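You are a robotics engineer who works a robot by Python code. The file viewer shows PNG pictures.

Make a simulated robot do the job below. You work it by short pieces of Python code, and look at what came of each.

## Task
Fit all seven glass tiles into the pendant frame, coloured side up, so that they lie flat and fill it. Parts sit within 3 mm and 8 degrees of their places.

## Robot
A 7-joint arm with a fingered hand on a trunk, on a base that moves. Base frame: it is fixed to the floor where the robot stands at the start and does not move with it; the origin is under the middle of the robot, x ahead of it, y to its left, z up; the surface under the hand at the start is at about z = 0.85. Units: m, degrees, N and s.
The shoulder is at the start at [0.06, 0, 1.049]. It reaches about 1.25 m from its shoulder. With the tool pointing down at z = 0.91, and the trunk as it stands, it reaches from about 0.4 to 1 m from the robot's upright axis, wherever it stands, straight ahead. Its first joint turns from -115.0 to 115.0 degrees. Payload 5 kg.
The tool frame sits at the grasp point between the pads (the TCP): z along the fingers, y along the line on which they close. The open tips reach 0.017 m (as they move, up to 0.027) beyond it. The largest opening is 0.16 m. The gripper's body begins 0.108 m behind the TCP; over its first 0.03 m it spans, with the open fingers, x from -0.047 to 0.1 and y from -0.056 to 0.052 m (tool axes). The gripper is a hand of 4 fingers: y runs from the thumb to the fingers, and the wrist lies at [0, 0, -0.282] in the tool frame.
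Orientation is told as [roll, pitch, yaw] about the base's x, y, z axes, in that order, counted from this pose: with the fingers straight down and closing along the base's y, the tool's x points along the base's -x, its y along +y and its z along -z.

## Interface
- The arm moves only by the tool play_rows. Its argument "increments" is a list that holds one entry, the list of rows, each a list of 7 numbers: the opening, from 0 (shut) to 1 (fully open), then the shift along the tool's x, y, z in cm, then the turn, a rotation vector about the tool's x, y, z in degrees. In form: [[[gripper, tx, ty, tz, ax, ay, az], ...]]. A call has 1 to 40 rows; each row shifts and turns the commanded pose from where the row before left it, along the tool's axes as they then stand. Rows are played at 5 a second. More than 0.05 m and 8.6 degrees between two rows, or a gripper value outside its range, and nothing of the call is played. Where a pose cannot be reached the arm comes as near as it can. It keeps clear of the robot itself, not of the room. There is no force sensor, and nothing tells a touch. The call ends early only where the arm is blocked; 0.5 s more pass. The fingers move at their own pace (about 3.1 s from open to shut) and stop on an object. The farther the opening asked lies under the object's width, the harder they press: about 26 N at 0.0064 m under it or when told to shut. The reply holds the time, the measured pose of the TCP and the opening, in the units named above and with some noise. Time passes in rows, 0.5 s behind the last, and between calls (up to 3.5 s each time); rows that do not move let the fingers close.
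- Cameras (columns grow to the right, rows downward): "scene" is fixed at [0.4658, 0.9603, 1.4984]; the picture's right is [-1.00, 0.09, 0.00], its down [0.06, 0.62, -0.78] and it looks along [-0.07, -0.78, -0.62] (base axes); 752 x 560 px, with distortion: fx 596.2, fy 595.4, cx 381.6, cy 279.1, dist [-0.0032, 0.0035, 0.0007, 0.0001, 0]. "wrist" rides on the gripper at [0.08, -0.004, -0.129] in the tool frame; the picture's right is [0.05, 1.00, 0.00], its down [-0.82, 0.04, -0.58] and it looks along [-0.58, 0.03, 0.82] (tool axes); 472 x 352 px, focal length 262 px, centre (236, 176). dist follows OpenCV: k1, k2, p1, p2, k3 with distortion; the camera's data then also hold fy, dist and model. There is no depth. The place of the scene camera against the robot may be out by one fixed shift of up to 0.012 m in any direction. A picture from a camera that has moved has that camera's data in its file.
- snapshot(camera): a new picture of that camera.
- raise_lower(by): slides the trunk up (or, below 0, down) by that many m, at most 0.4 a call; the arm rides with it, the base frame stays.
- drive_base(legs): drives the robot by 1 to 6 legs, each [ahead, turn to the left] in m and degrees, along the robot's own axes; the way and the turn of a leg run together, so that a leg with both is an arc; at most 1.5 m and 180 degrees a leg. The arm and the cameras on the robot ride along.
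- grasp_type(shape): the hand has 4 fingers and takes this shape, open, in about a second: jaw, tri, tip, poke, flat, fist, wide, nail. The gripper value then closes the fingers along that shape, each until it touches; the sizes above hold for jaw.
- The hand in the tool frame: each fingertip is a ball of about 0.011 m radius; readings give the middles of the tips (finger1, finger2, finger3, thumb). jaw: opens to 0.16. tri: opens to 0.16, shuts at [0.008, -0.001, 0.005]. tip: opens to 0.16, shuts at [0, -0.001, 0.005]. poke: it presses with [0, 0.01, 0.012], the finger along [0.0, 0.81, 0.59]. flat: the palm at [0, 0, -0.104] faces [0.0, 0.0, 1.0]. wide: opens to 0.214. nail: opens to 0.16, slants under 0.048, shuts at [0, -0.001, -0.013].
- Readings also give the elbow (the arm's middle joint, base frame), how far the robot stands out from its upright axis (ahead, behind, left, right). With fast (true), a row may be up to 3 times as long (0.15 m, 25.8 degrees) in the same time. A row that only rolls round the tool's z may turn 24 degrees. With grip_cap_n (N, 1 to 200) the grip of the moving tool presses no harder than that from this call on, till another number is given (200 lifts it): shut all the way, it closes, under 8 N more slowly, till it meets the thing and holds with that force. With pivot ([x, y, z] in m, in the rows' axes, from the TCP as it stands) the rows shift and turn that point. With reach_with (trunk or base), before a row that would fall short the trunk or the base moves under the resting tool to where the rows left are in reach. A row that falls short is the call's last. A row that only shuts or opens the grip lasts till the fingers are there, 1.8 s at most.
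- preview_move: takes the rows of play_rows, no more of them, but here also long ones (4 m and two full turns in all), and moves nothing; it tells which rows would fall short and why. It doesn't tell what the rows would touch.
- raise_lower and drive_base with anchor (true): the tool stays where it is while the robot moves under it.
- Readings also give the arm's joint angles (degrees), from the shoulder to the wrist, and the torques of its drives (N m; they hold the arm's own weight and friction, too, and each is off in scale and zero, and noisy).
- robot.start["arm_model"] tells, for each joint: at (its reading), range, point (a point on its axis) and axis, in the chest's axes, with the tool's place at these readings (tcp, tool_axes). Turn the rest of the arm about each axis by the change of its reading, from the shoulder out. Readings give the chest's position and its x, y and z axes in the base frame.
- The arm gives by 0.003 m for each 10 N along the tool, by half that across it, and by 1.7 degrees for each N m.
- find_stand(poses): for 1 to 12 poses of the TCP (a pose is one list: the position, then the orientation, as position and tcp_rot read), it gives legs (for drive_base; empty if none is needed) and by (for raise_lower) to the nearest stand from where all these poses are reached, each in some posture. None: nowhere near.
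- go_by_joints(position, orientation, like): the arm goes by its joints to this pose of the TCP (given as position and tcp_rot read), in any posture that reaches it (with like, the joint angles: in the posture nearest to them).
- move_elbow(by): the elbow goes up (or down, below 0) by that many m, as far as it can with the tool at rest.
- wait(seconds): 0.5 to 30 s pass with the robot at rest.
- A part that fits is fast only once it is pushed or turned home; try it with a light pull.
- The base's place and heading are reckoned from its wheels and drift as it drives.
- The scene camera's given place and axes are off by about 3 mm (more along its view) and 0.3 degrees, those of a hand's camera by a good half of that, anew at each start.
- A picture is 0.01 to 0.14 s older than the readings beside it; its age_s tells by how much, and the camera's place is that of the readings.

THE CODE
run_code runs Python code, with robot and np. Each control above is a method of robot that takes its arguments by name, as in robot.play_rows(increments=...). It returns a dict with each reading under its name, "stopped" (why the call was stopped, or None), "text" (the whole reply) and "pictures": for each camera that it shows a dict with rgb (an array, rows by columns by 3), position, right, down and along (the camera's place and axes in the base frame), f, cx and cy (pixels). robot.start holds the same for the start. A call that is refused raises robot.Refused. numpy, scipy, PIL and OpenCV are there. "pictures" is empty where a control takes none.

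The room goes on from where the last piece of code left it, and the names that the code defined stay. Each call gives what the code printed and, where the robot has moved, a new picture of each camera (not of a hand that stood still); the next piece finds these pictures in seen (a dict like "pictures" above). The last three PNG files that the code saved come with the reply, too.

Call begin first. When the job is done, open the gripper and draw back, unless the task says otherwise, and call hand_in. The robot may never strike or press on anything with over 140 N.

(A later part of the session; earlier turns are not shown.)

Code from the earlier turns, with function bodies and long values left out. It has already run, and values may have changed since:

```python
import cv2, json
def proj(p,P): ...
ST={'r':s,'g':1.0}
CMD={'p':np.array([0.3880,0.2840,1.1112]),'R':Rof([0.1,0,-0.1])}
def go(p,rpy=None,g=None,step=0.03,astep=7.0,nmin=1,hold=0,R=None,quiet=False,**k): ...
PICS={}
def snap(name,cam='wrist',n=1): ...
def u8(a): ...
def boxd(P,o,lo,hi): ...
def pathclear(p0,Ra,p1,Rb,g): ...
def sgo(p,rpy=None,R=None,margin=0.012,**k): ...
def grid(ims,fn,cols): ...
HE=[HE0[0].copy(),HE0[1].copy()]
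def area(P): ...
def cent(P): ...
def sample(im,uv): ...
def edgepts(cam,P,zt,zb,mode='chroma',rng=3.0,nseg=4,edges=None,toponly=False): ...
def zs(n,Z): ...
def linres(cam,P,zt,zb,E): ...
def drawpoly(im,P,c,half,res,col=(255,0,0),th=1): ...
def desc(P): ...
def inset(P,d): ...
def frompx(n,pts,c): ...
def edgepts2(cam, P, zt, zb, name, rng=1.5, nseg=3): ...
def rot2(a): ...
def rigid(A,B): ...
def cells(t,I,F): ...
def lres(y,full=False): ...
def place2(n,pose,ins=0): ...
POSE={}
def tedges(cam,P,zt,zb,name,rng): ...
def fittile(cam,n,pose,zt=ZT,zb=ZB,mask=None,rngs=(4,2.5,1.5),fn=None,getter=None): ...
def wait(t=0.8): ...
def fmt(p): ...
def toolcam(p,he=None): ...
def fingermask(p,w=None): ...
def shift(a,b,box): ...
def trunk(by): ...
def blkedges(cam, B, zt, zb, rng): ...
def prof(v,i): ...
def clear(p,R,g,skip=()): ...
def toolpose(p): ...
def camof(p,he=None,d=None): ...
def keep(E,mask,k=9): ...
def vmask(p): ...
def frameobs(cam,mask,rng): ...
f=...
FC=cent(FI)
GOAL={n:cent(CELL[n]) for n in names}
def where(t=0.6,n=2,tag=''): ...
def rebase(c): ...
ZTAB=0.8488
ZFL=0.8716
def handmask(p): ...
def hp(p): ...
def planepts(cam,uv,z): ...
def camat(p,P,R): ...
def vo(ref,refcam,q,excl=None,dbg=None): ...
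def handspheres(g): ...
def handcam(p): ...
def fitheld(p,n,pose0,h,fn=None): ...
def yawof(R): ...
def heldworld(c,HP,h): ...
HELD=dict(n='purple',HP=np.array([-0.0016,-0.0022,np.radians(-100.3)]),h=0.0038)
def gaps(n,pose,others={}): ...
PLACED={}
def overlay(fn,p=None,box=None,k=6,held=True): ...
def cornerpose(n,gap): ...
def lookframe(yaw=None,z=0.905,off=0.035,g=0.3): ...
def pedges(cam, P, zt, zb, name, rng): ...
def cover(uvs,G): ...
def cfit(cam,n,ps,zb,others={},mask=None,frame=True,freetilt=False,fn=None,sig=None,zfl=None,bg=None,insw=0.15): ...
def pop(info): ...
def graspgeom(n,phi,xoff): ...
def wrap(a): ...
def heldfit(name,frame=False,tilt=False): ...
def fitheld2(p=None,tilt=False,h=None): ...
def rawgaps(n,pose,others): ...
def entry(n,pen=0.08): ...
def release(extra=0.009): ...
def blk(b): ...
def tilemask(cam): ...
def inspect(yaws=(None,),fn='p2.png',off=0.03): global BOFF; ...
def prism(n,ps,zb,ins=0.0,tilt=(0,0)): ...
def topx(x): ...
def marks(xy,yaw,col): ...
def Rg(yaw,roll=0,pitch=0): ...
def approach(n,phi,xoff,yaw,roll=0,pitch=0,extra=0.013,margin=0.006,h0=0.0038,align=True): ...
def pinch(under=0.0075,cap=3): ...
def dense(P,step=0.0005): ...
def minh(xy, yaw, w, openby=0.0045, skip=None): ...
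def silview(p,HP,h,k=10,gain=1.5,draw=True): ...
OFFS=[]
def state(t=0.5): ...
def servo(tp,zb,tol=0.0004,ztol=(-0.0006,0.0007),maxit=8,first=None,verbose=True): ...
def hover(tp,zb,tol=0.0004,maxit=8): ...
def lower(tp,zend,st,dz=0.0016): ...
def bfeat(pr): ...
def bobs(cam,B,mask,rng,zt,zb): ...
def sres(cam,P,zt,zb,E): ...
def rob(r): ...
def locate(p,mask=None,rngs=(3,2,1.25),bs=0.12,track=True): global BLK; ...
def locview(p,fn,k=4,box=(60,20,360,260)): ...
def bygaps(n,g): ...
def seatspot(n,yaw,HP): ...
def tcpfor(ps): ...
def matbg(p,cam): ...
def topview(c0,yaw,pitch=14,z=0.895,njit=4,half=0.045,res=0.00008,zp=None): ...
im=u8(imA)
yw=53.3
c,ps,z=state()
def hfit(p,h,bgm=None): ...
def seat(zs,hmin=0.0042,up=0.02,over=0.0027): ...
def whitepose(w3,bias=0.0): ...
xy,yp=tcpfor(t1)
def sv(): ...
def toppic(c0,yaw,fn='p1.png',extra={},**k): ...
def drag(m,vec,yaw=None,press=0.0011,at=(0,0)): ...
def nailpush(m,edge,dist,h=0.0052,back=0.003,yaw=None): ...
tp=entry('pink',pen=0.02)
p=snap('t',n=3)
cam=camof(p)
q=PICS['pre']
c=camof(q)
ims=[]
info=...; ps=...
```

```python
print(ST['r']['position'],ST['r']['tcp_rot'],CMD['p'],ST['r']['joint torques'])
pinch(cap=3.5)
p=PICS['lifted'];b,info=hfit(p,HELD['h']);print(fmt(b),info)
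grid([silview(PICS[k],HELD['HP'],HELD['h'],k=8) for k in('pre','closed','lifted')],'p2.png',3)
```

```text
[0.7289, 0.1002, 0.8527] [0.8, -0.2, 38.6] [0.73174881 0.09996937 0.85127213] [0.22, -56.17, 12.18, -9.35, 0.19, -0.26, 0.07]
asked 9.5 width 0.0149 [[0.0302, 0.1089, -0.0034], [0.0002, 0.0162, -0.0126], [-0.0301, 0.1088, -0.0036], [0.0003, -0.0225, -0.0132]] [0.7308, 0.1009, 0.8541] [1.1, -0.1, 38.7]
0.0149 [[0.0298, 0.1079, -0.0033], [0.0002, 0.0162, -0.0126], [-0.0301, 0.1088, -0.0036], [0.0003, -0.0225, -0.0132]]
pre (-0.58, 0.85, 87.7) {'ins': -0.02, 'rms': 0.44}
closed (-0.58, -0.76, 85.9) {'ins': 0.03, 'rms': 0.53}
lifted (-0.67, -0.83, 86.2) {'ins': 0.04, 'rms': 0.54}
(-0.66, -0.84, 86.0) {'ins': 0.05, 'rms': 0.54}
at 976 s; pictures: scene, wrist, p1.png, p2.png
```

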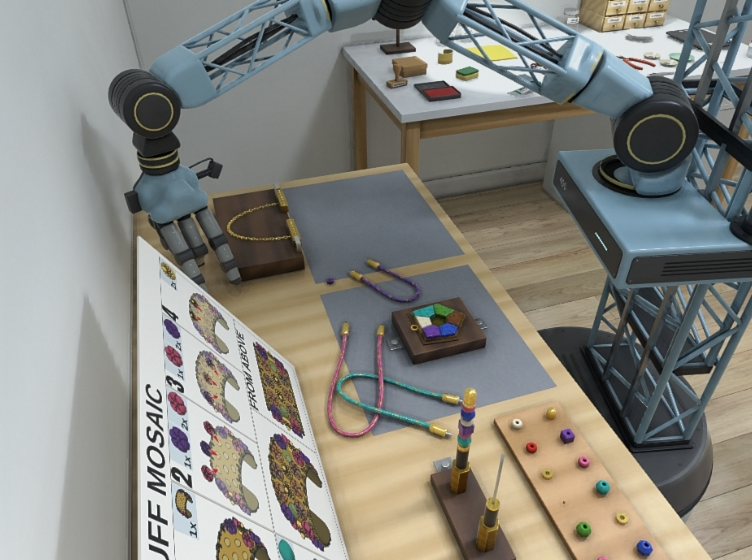

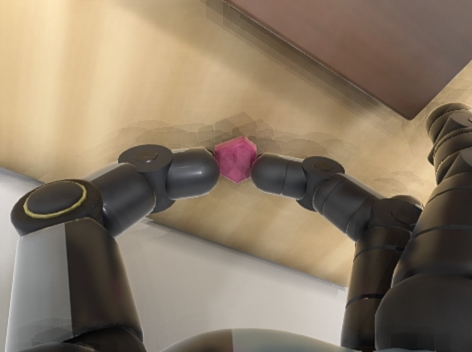

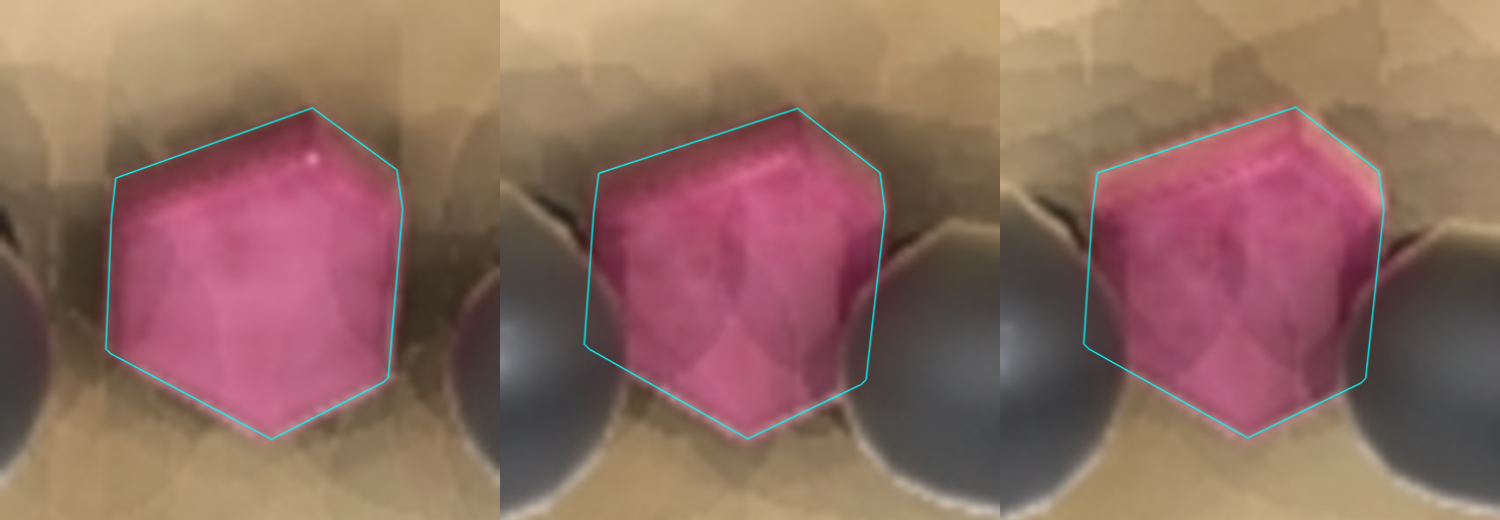

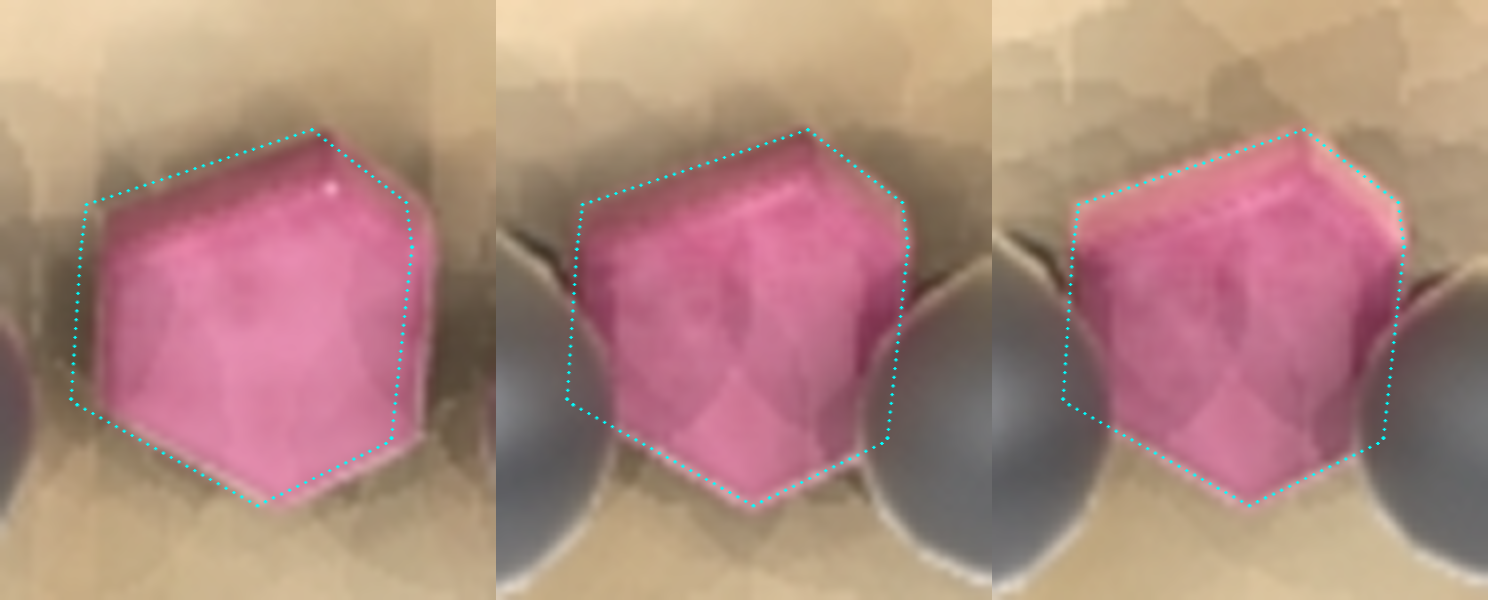

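```python
for k in('pre','closed','lifted'): print(k,((camof(PICS[k])['P']-[0.729,0.1,ZTAB])*1e3).round(2))
sgo([0.715,0.10,0.90],margin=0.003,step=0.008,quiet=True)
sgo([0.68,0.11,0.945],margin=0.006,step=0.015,quiet=True)
sgo([0.58,0.16,0.975],[0,0,38.4],margin=0.01,step=0.02,quiet=True)
sgo([0.40,0.26,0.975],[0,0,-40],margin=0.01,step=0.02,astep=6,quiet=True)
xy,yw=tcpfor(tp);print(xy,yw)
sgo([*xy,0.94],[0,0,yw],margin=0.01,step=0.015,astep=6,quiet=True)
sgo([*xy,0.905],[0,0,yw],margin=0.004,step=0.008,quiet=True)
OFFS.clear();c,ps,z=state();print(fmt(ps),(z-ZFL)*1e3,c['med'])
p=PICS['t'];b,info=fitheld2(p);im=pop(info);print(fmt(b),info)
grid([silview(p,HELD['HP'],HELD['h'],k=8),im],'p1.png',2)
print(minh(xy,yw,0.0235))
```

```text
pre [0.12 1.05 4.12]
closed [0.91 0.89 5.13]
lifted [ 1.24  0.96 22.4 ]
Traceback (most recent call last):
  File "code105", line 2, in <module>
    sgo([0.715,0.10,0.90],margin=0.003,step=0.008,quiet=True)
    ~~~^^^^^^^^^^^^^^^^^^^^^^^^^^^^^^^^^^^^^^^^^^^^^^^^^^^^^^
  File "code13", line 12, in sgo
    if c[0]<margin: raise RuntimeError('clearance %s'%(c,))
                    ^^^^^^^^^^^^^^^^^^^^^^^^^^^^^^^^^^^^^^^
RuntimeError: clearance (-0.0036184252852459256, 'nblock')
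at 976 s; pictures: none, as the robot has not moved
```

```python
P0=CMD['p'];R_=CMD['R']
for tgt_ in ([0,0,0],[0,0,0.02],[0,0,0.04],[-0.002,0.003,0.04],[-0.01,0.0,0.06]):
    print(tgt_,pathclear(P0,R_,P0+tgt_,R_,ST['g']))
print(pathclear(P0+[0,0,0.04],R_,np.array([0.68,0.11,0.955]),R_,ST['g']))
```

```text
[0, 0, 0] (-0.0036184252852459256, 'nblock')
[0, 0, 0.02] (-0.0036184252852459256, 'nblock')
[0, 0, 0.04] (-0.0036184252852459256, 'nblock')
[-0.002, 0.003, 0.04] (-0.0036184252852459256, 'nblock')
[-0.01, 0.0, 0.06] (-0.0036184252852459256, 'nblock')
(0.012362077524019938, 'wall')
at 976 s; pictures: none, as the robot has not moved
```

```python
go(P0+[0,0,0.045],step=0.008,quiet=True)
sgo([0.68,0.11,0.955],margin=0.006,step=0.015,quiet=True)
sgo([0.58,0.16,0.98],[0,0,38.4],margin=0.01,step=0.02,quiet=True)
sgo([0.40,0.26,0.975],[0,0,-40],margin=0.01,step=0.02,astep=6,quiet=True)
xy,yw=tcpfor(tp);print(xy,yw)
sgo([*xy,0.94],[0,0,yw],margin=0.01,step=0.015,astep=6,quiet=True)
sgo([*xy,0.905],[0,0,yw],margin=0.004,step=0.008,quiet=True)
OFFS.clear();c,ps,z=state();print(fmt(ps),(z-ZFL)*1e3,c['med'])
p=PICS['t'];b,info=fitheld2(p);im=pop(info);print(fmt(b),info)
grid([silview(p,HELD['HP'],HELD['h'],k=8),im],'p1.png',2)
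print(minh(xy,yw,0.0235))
```

```text
[0.32087147 0.30322593] -86.22083136330781
(319.22, 304.40, 0.3) 30.572285680650737 0.05864954234576949
(-1.11, -0.93, 87.6) {'ins': -0.2, 'rms': 1.11}
Traceback (most recent call last):
  File "code107", line 10, in <module>
    grid([silview(p,HELD['HP'],HELD['h'],k=8),im],'p1.png',2)
    ~~~~^^^^^^^^^^^^^^^^^^^^^^^^^^^^^^^^^^^^^^^^^^^^^^^^^^^^^
  File "code19", line 19, in grid
    Image.fromarray(np.vstack([np.hstack(ims[i:i+cols]) for i in range(0,len(ims),cols)])).save(fn)
                               ~~~~~~~~~^^^^^^^^^^^^^^^
ValueError: all the input array dimensions except for the concatenation axis must match exactly, but along dimension 0, the array at index 0 has size 600 and the array at index 1 has size 520
at 988 s; pictures: scene, wrist
```

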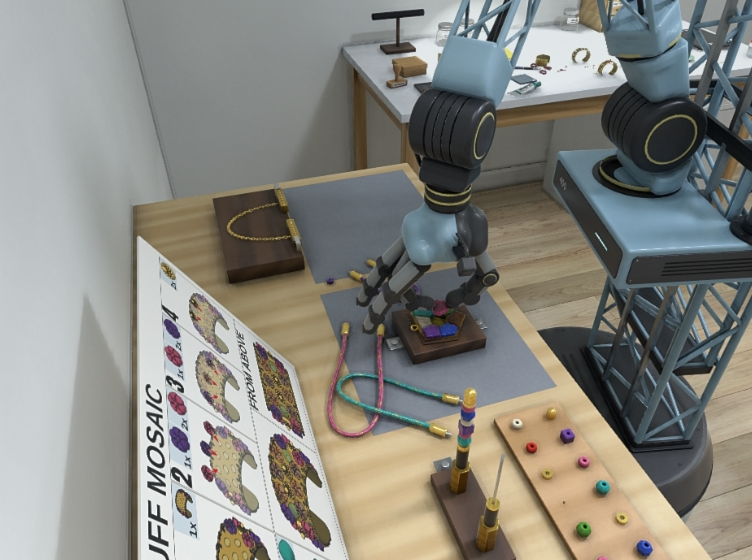

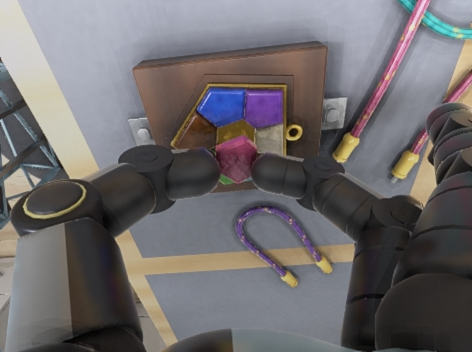

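```python
print(minh(xy,yw,0.0235))
HELD['h']=0.0045
b,info=hfit(PICS['lifted'],HELD['h']);print(fmt(b),info);HELD['HP']=b
i0=silview(PICS['lifted'],HELD['HP'],HELD['h'],k=8);i1=silview(p,HELD['HP'],HELD['h'],k=8)
c,ps,z=hover(tp,ZFL+0.0105)
p=PICS['t'];i2=silview(p,HELD['HP'],HELD['h'],k=8);grid([i0,i1,i2],'p1.png',3)
overlay('p2.png')
```

```text
(0.008, 'brown')
(-0.58, -0.83, 86.0) {'ins': 0.04, 'rms': 0.53}
0 err [ 0.17 -0.42] -0.03 above floor 30.31 {'purple': 1.2, 'blue': 2.01, 'brown': 1.24, 'green': 0.67, 'teal': 0.79, 'white': 1.07} 0.05
1 err [-1.53  0.37] -0.0 above floor 10.04 {'purple': 1.48, 'blue': 0.54, 'brown': -0.45, 'green': 0.56, 'teal': 2.46, 'white': 2.72} 0.05
2 err [-1.47  0.38] 0.01 above floor 10.06 {'purple': 1.43, 'blue': 0.55, 'brown': -0.39, 'green': 0.6, 'teal': 2.43, 'white': 2.65} 0.06
3 err [-0.41  0.45] -0.03 above floor 9.9 {'purple': 0.79, 'blue': 0.96, 'brown': 0.67, 'green': 1.16, 'teal': 1.84, 'white': 1.6} 0.07
4 err [-0.4   0.44] -0.02 above floor 9.89 {'purple': 0.79, 'blue': 0.98, 'brown': 0.68, 'green': 1.16, 'teal': 1.83, 'white': 1.59} 0.06
5 err [-0.44 -0.41] -0.04 above floor 9.7 {'purple': 1.52, 'blue': 1.71, 'brown': 0.63, 'green': 0.39, 'teal': 1.18, 'white': 1.69} 0.05
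6 err [-0.33 -0.25] 0.01 above floor 10.53 {'purple': 1.33, 'blue': 1.63, 'brown': 0.74, 'green': 0.58, 'teal': 1.23, 'white': 1.56} 0.06
7 err [0.97 0.05] -0.03 above floor 10.13 {'purple': 0.36, 'blue': 1.95, 'brown': 2.05, 'green': 1.46, 'teal': 0.67, 'white': 0.25} 0.05
8 err [-0.13 -0.69] -0.01 above floor 9.99 {'purple': 1.59, 'blue': 2.11, 'brown': 0.94, 'green': 0.29, 'teal': 0.76, 'white': 1.39} 0.07
at 999 s; pictures: scene, wrist, p1.png, p2.png
```

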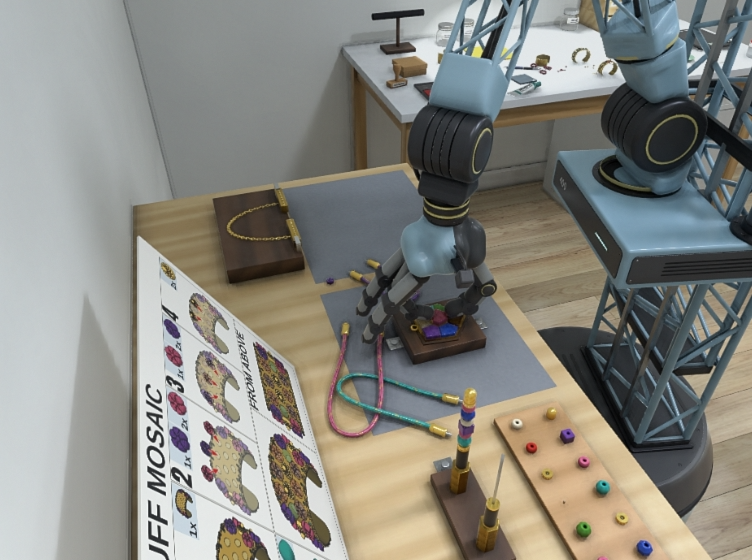

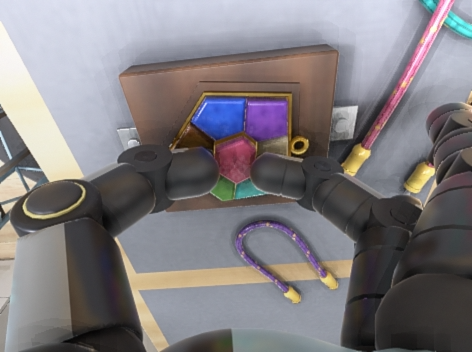

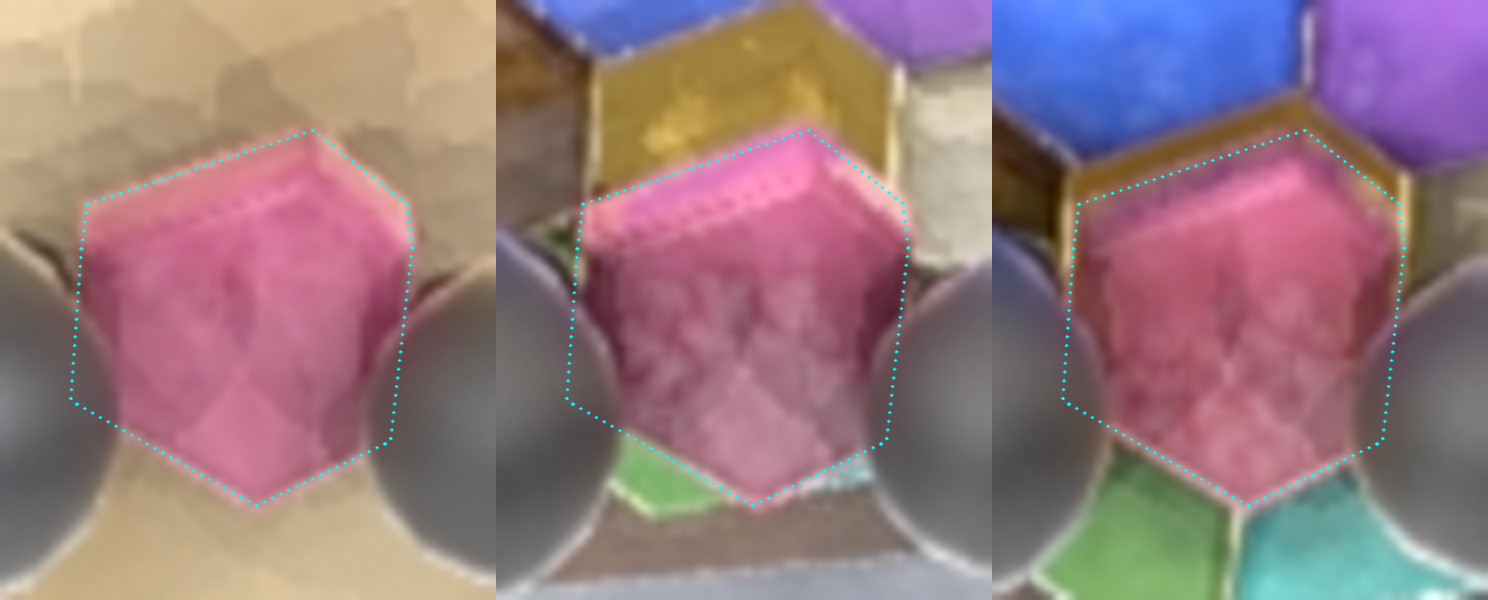

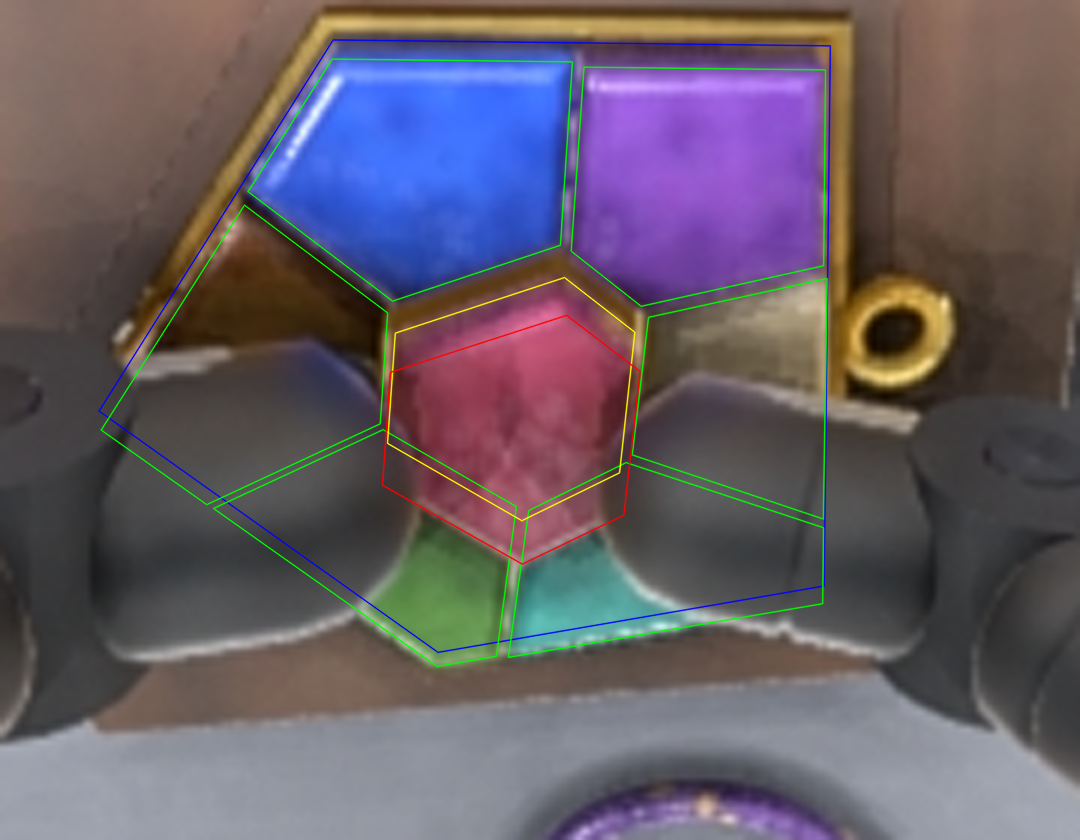

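```python
c,ps,z=servo(tp+[0,0.0001,0],ZFL+0.0093,tol=0.00045,ztol=(-0.0007,0.0008),maxit=10)
ok=min(gaps('pink',ps,PLACED).values())>0.45;print('ok',ok)
ims=[silview(PICS['t'],HELD['HP'],HELD['h'],k=8)]
if ok:
    go(CMD['p']+[0,0,-(z-ZFL-0.0065)],step=0.0015,quiet=True);c,ps,z=state()
    print(((ps-tp)[:2]*1e3).round(2),np.degrees(ps[2]).round(2),round((z-ZFL)*1e3,2),gaps('pink',ps,PLACED),ST['r']['width'],(OFFS[-1]*1e3).round(2),(np.mean(OFFS[:-1],0)*1e3).round(2))
    ims.append(silview(PICS['t'],HELD['HP'],HELD['h'],k=8))
grid(ims,'p1.png',len(ims));overlay('p2.png');
```

```text
0 err [-0.11 -0.81] -0.01 above floor 9.98 {'purple': 1.59, 'blue': 2.13, 'brown': 0.95, 'green': 0.28, 'teal': 0.74, 'white': 1.38} 0.06
1 err [-0.14 -0.8 ] -0.01 above floor 9.97 {'purple': 1.6, 'blue': 2.12, 'brown': 0.93, 'green': 0.28, 'teal': 0.76, 'white': 1.4} 0.06
2 err [0.06 0.36] -0.04 above floor 8.76 {'purple': 0.52, 'blue': 1.17, 'brown': 1.14, 'green': 1.39, 'teal': 1.55, 'white': 1.13} 0.06
ok True
[0.13 0.7 ] -0.03 7.03 {'purple': 0.29, 'blue': 0.98, 'brown': 1.21, 'green': 1.63, 'teal': 1.7, 'white': 1.05} 0.0146 [-2.13  0.85  0.86] [-2.06  0.56  0.74]
at 1002 s; pictures: scene, wrist, p1.png, p2.png
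```

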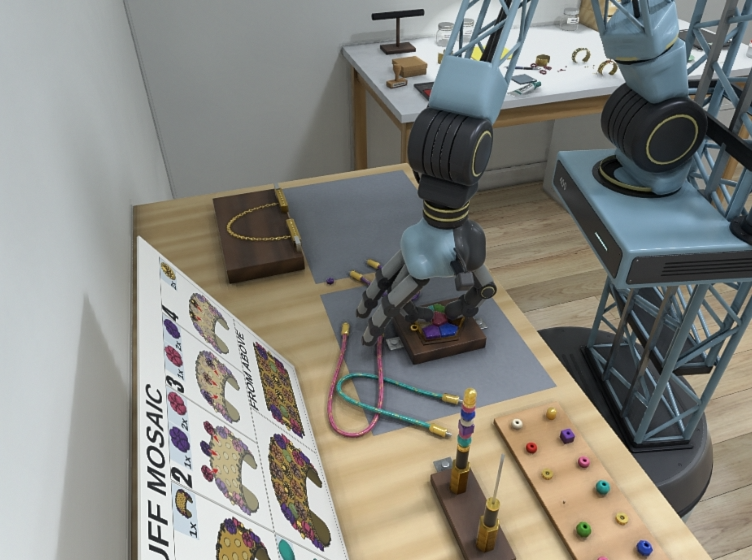

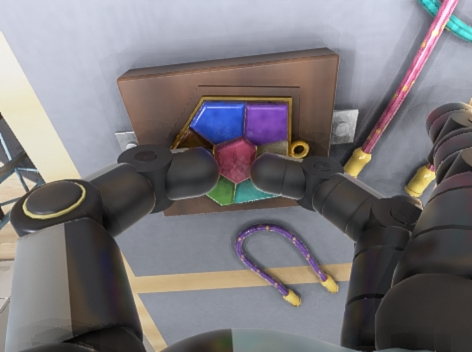

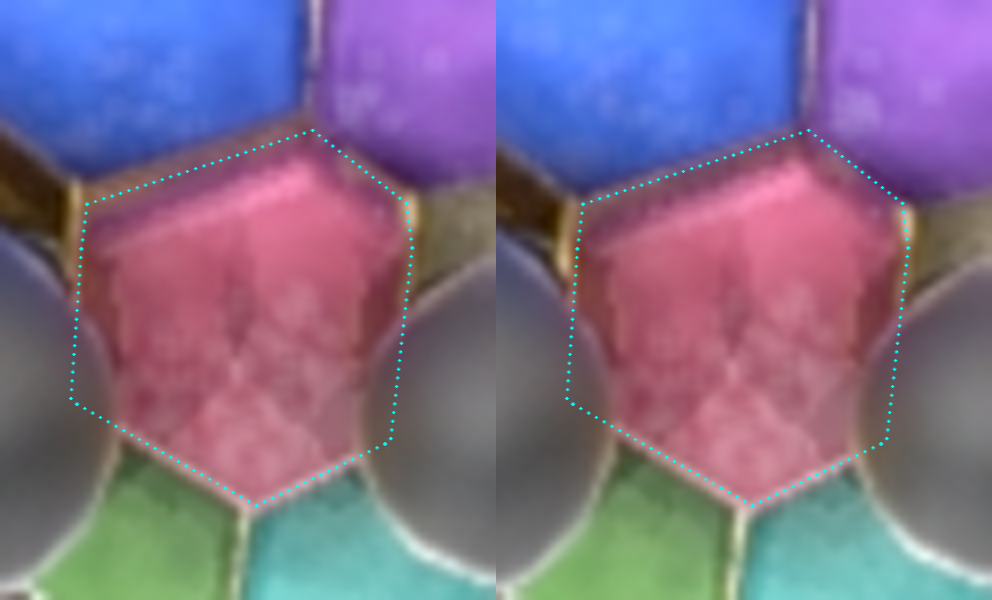

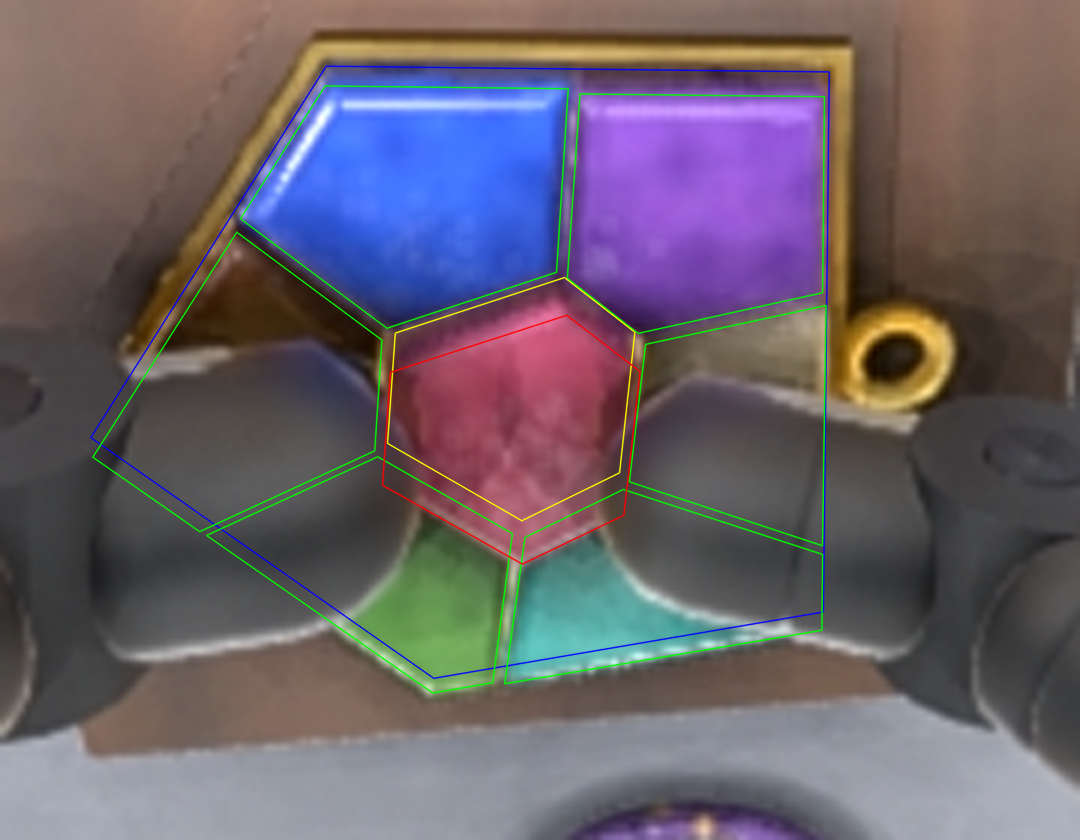

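```python
ims=[]
for zt,dy in((0.0053,-0.0004),(0.0040,0)):
    go(CMD['p']+[0,dy,-(z-ZFL-zt)],step=0.0012,quiet=True);c,ps,z=state()
    print(((ps-tp)[:2]*1e3).round(2),np.degrees(ps[2]).round(2),round((z-ZFL)*1e3,2),gaps('pink',ps,PLACED),ST['r']['width'],(OFFS[-1]*1e3).round(2),ST['r']['joint torques'][1])
    ims.append(silview(PICS['t'],HELD['HP'],HELD['h'],k=8))
    if z-ZFL-zt>0.0013 or z-ZFL<0.0045: break
grid(ims,'p1.png',len(ims));overlay('p2.png');
```

```text
[-0.63  0.07] -0.07 4.57 {'purple': 1.23, 'blue': 1.2, 'brown': 0.44, 'green': 0.71, 'teal': 1.67, 'white': 1.85} 0.0146 [-2.89  0.61  0.13] -30.84
[-0.63  0.08] -0.07 4.58 {'purple': 1.22, 'blue': 1.19, 'brown': 0.44, 'green': 0.72, 'teal': 1.67, 'white': 1.85} 0.0146 [-2.89  0.62  0.71] -31.26
at 1004 s; pictures: scene, wrist, p1.png, p2.png
```

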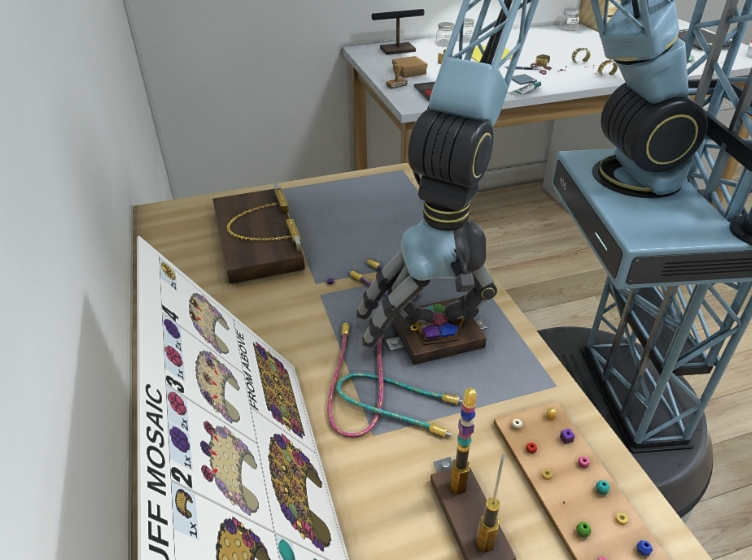

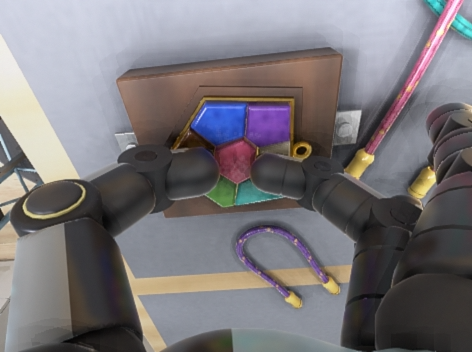

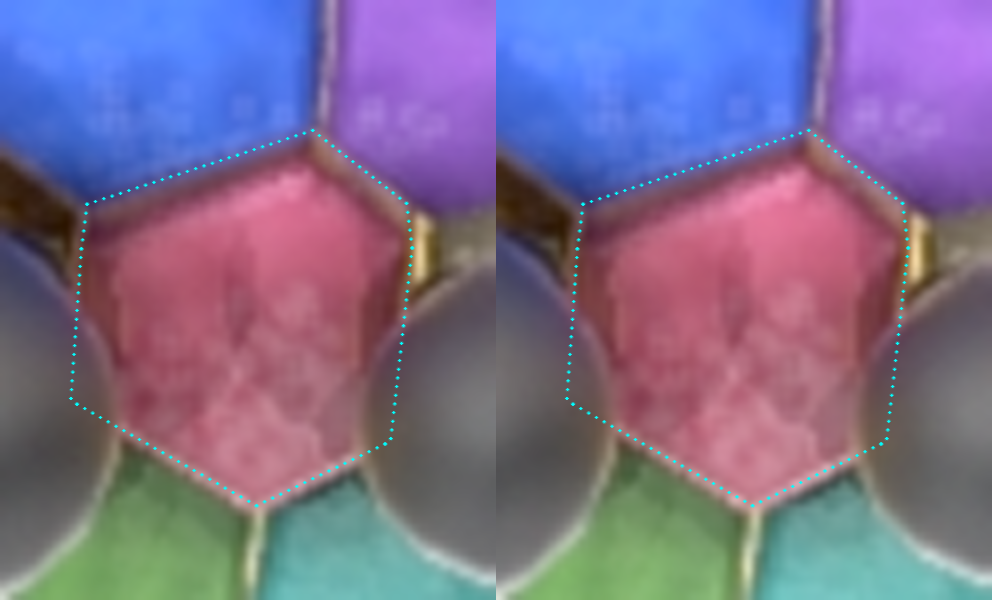

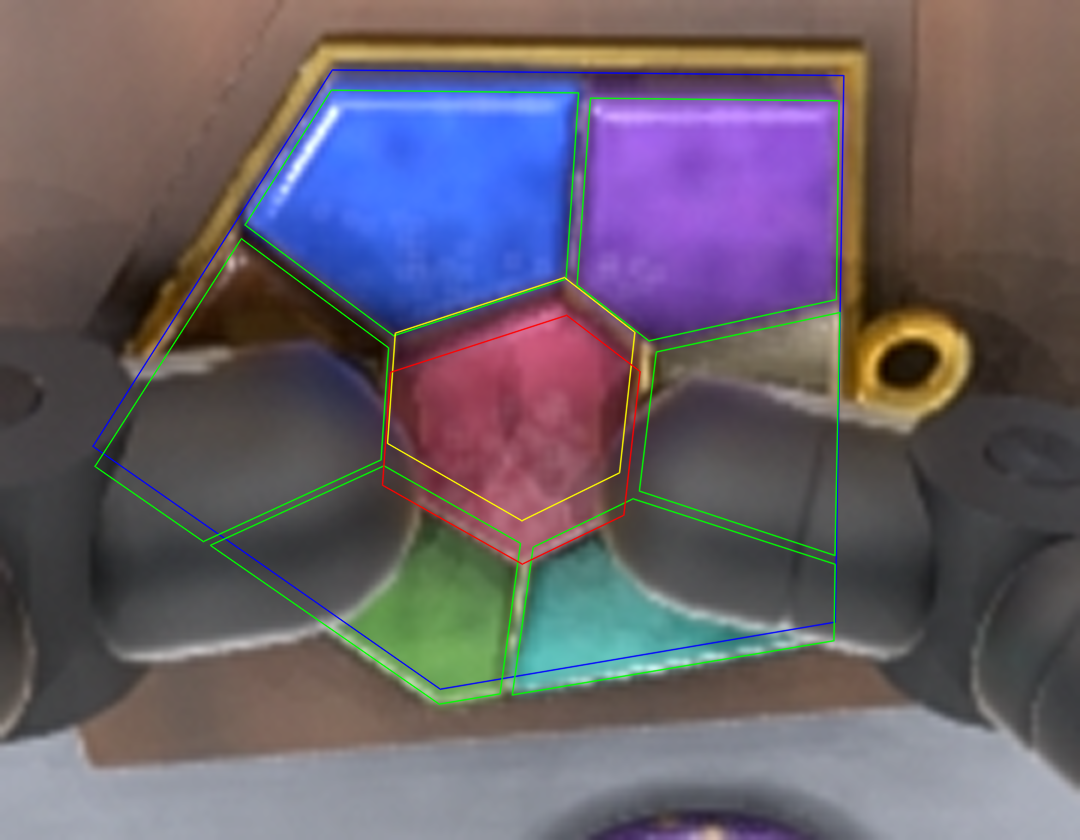

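```python
n='pink';release(0.007);HELD['on']=False
overlay('p2.png',p=PICS['released'],held=False) if 'cam' in PICS['released'] else None
go(CMD['p']+[0,0,0.008],g=0.3,hold=2,step=0.004,quiet=True)
im,cams=toppic(FC,-77,pitch=18,njit=3)
```

```text
release at (319.36, 303.90, -0.1) 4.57 {'purple': 1.23, 'blue': 1.2, 'brown': 0.43, 'green': 0.71, 'teal': 1.67, 'white': 1.85} w 0.0146
block offset resid [-0.05 -0.19  0.07]
at 1016 s; pictures: scene, wrist, p1.png
```

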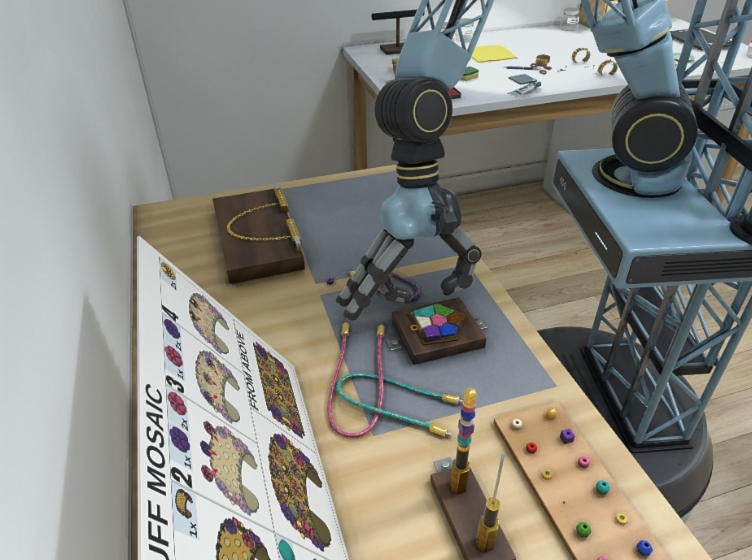

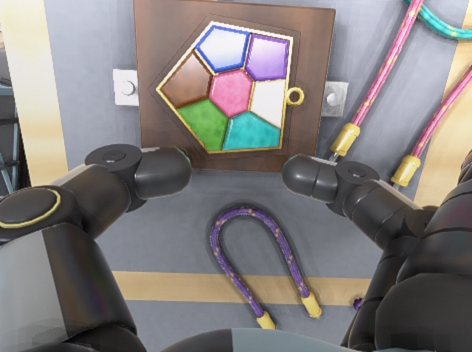

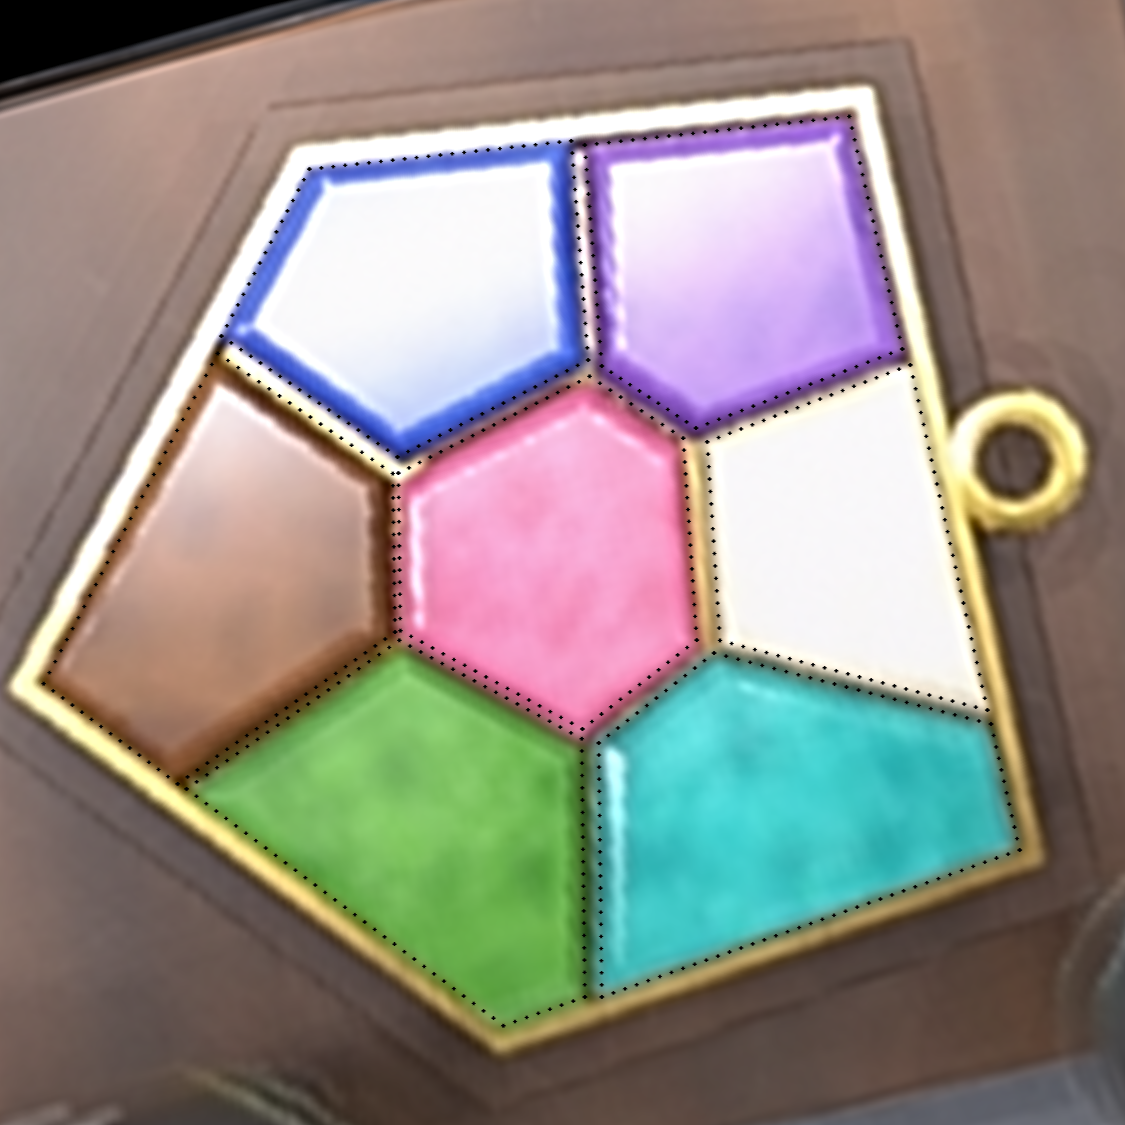

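```python
def crop(p,k=7,half=(75,55)):
    c=camof(p);uv=proj(c,np.array([[*FC,ZFL+0.006]]))[0].astype(int);x0=int(np.clip(uv[0]-half[0],0,472-2*half[0]));y0=int(np.clip(uv[1]-half[1],0,352-2*half[1]))
    return cv2.resize(u8(p['rgb'][y0:y0+2*half[1],x0:x0+2*half[0]]),None,fx=k,fy=k,interpolation=cv2.INTER_CUBIC)
ims=[]
sgo(CMD['p']+[0,0,0.02],margin=0.003,step=0.01,quiet=True)
P1=CMD['p'].copy()
for d in ([0.012,-0.02,0],[0.012,-0.04,0]):
    sgo(P1+d,margin=0.005,step=0.01,quiet=True);wait(0.6);ims.append(crop(snap('t',n=3),k=5))
grid(ims,'p1.png',2)
```

```text
at 1020 s; pictures: scene, wrist, p1.png
```

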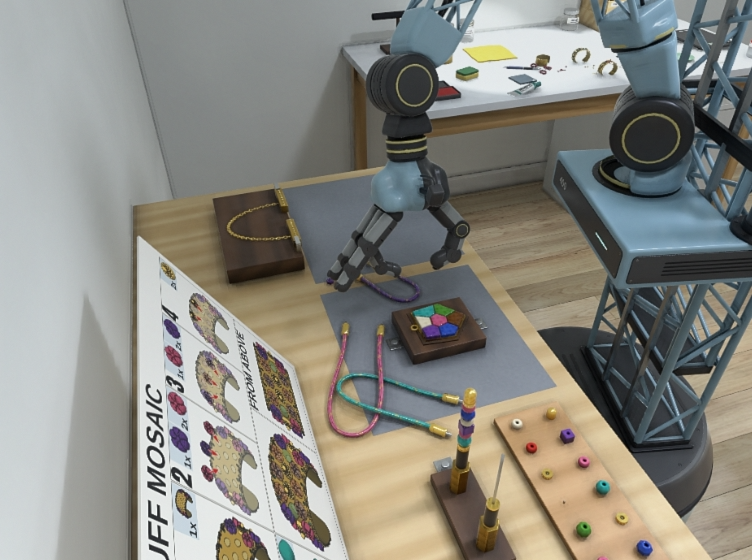

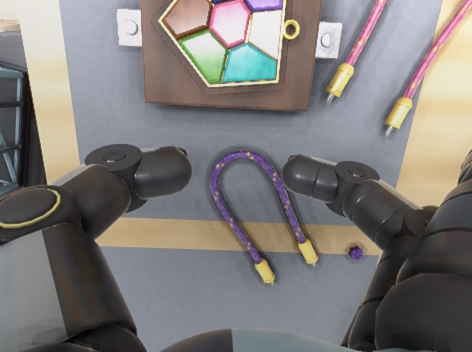

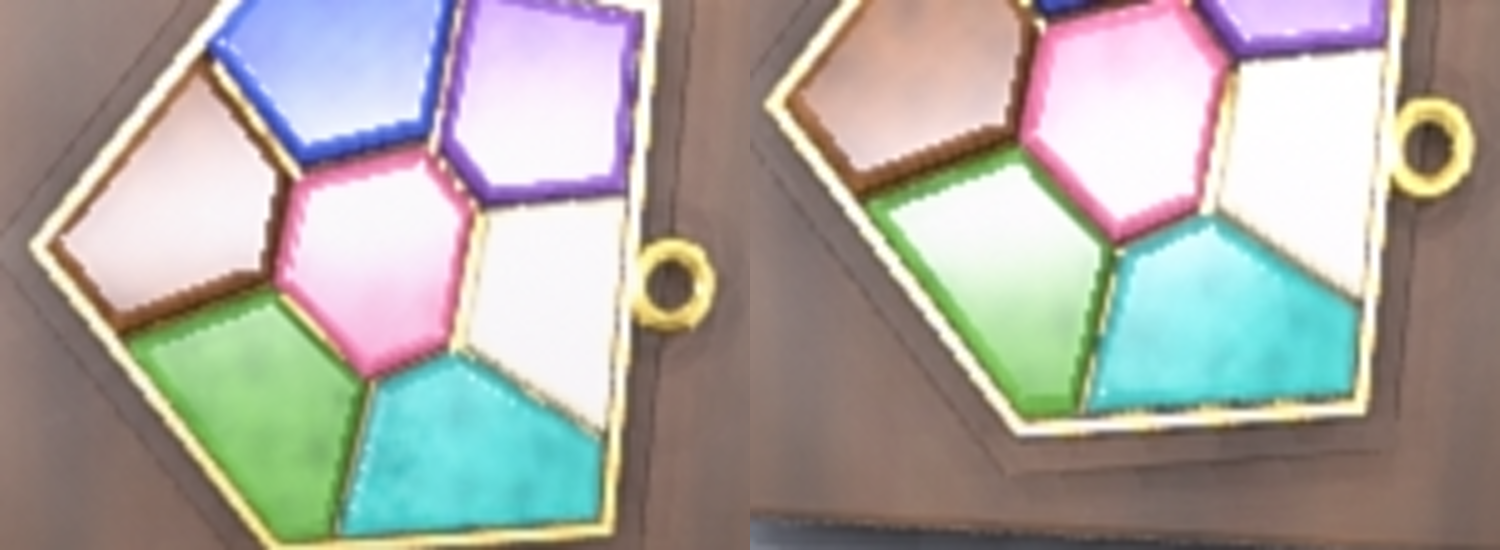

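```python
ims=[]
for yaw in (-77,20):
    R=Rg(yaw,0,-22)
    # put the frame a little on the camera's side of the fingertips
    fw=Rg(yaw)[:2,0]
    sgo(np.r_[CMD['p'][:2],0.97],margin=0.003,step=0.015,quiet=True)
    P=np.r_[FC+0*fw,0.90]
    print(yaw,'cam',P+R@HE[0],pathclear(CMD['p'],CMD['R'],P+[0,0,0.06],R,0.3),pathclear(P+[0,0,0.06],R,P,R,0.3))
    try:
        sgo(P+[0,0,0.06],R=R,margin=0.015,step=0.015,astep=6,quiet=True);sgo(P,margin=0.01,step=0.01,quiet=True)
        wait(0.6);p=snap('obl%d'%yaw,n=4);ims.append(crop(p,k=7,half=(70,45)))
    except RuntimeError as e: print(e)
grid(ims,'p1.png',1)
```

```text
-77 cam [0.28748123 0.42221423 0.98896577] (0.08155339010936825, 'fblock') (0.02155339010936831, 'fblock')
20 cam [0.20577325 0.25612417 0.98896577] (0.08155339010936825, 'fblock') (0.02155339010936831, 'fblock')
at 1032 s; pictures: scene, wrist, p1.png
```

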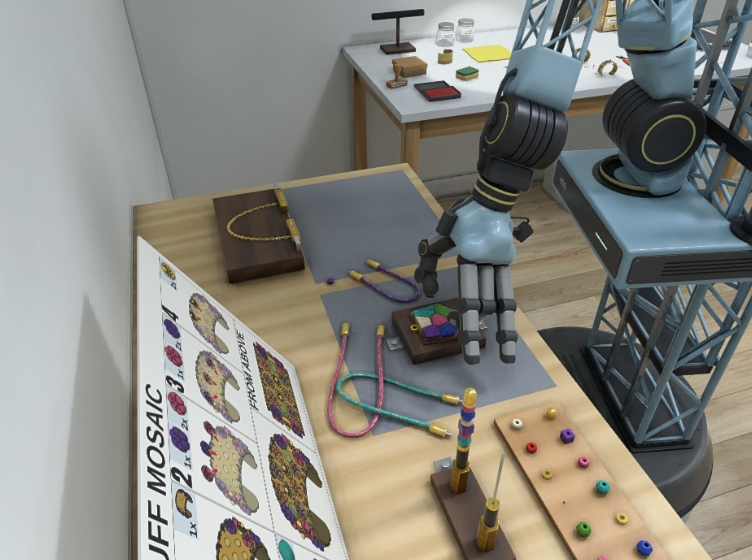

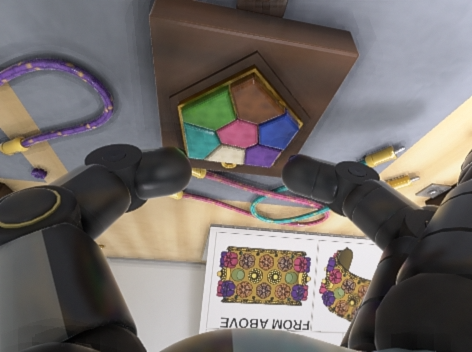

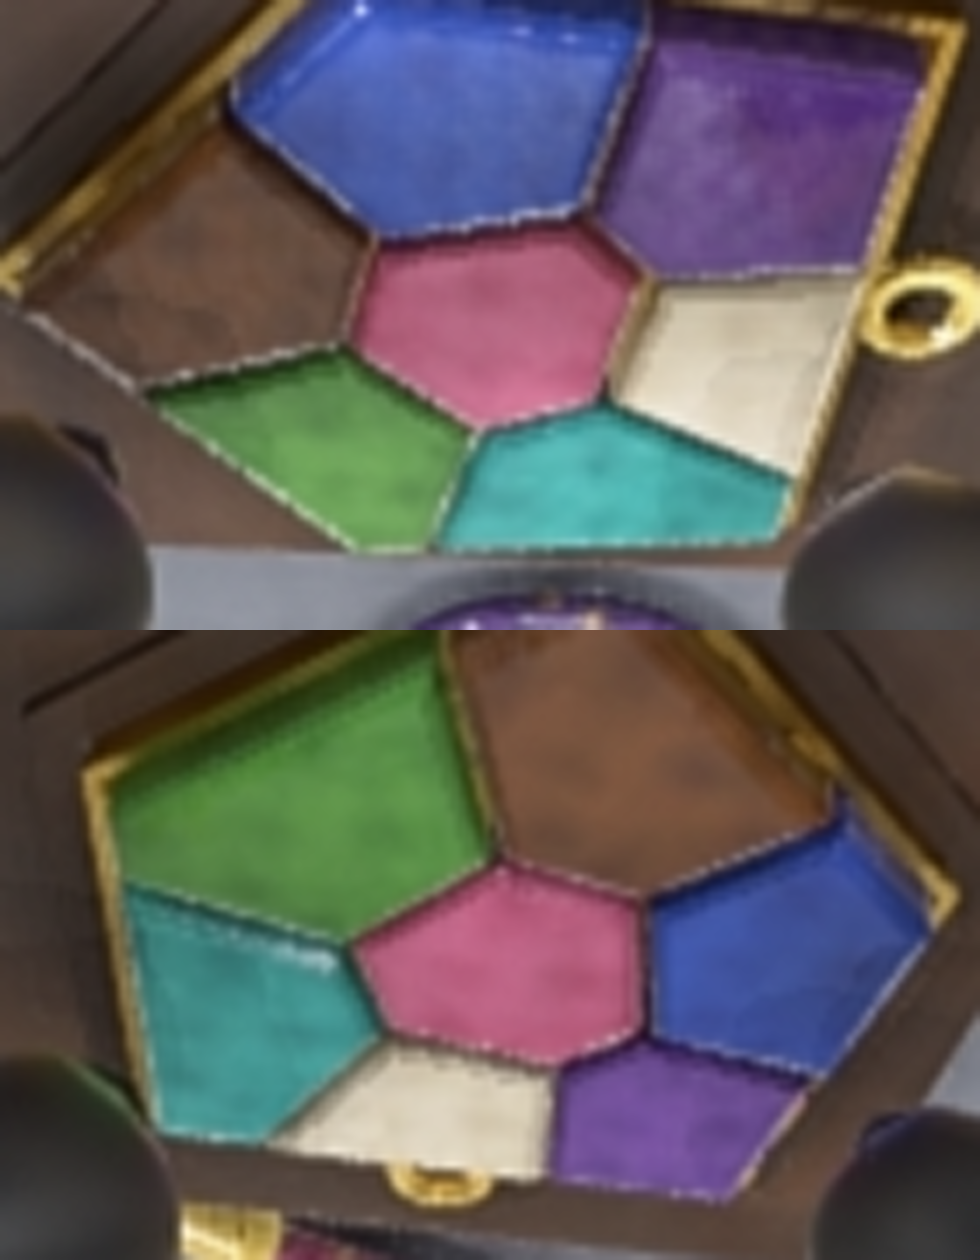

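```python
sgo(np.r_[CMD['p'][:2],0.98],margin=0.005,step=0.015,quiet=True)
sgo([0.36,0.15,1.06],[0,0,0],margin=0.02,step=0.02,astep=6,quiet=True)
sgo([0.38,0.02,1.10],[0,0,0],margin=0.02,step=0.02,g=1.0,hold=10,quiet=True)
wait(1.0);print(ST['r']['width'],ST['r']['position'])
s1=robot.snapshot(camera='scene')['pictures']['scene']['rgb'];s0=robot.start['pictures']['scene']['rgb']
f=lambda s: cv2.resize(u8(s[160:560,120:700]),None,fx=2,fy=2,interpolation=cv2.INTER_CUBIC)
grid([f(s0),f(s1)],'p1.png',1)
for m in PLACED: print(m,((PLACED[m][:2]-GOAL[m])*1e3).round(1),np.degrees(PLACED[m][2]).round(1))
```

```text
STOPPED: stopped in row 5: the arm was blocked (arm near the robot's body); the commanded pose is now the measured one
time_s: 1037.7
position: [0.3679, 0.0892, 1.0817]
tcp_rot: [0.6, -0.4, 0.1]
width: 0.1168
shape: nail
fingertips: [[0.03, 0.1246, -0.0151], [-0.0003, 0.0718, 0.0071], [-0.0303, 0.1215, -0.0132], [-0.0003, -0.0739, 0.0035]]
joint angles: [34.1, 1.5, 45.2, 117.1, -0.7, 61.4, -78.7]
joint torques: [1.28, -16.51, -1.07, -12.83, 0.33, -0.15, 0.0]
elbow: [-0.0513, 0.0021, 1.5396]
joints allow a turn about the tool's z of: [250.0, -80.0]
trunk travel left (down, up): [-0.399, 0.591]
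robot x, y, heading: [-0.164, 0.0003, 0.0]
stands out: [0.588, 0.31, 0.35, 0.35]
chest position: [-0.1648, 0.0005, 1.0434]
chest axes: [[1.0, -0.0021, 0.0001], [0.0021, 1.0, 0.0004], [-0.0001, -0.0004, 1.0]]
stopped in row 5: the arm was blocked (arm near the robot's body); the commanded pose is now the measured one
Traceback (most recent call last):
  File "code114", line 3, in <module>
    sgo([0.38,0.02,1.10],[0,0,0],margin=0.02,step=0.02,g=1.0,hold=10,quiet=True)
    ~~~^^^^^^^^^^^^^^^^^^^^^^^^^^^^^^^^^^^^^^^^^^^^^^^^^^^^^^^^^^^^^^^^^^^^^^^^^
  File "code13", line 13, in sgo
    return go(p,R=Rb,**k)
  File "code7", line 11, in go
    CMD['p'],CMD['R']=cur(); print(r['text']); raise RuntimeError('stopped')
                                               ^^^^^^^^^^^^^^^^^^^^^^^^^^^^^
RuntimeError: stopped
at 1038 s; pictures: scene, wrist
```

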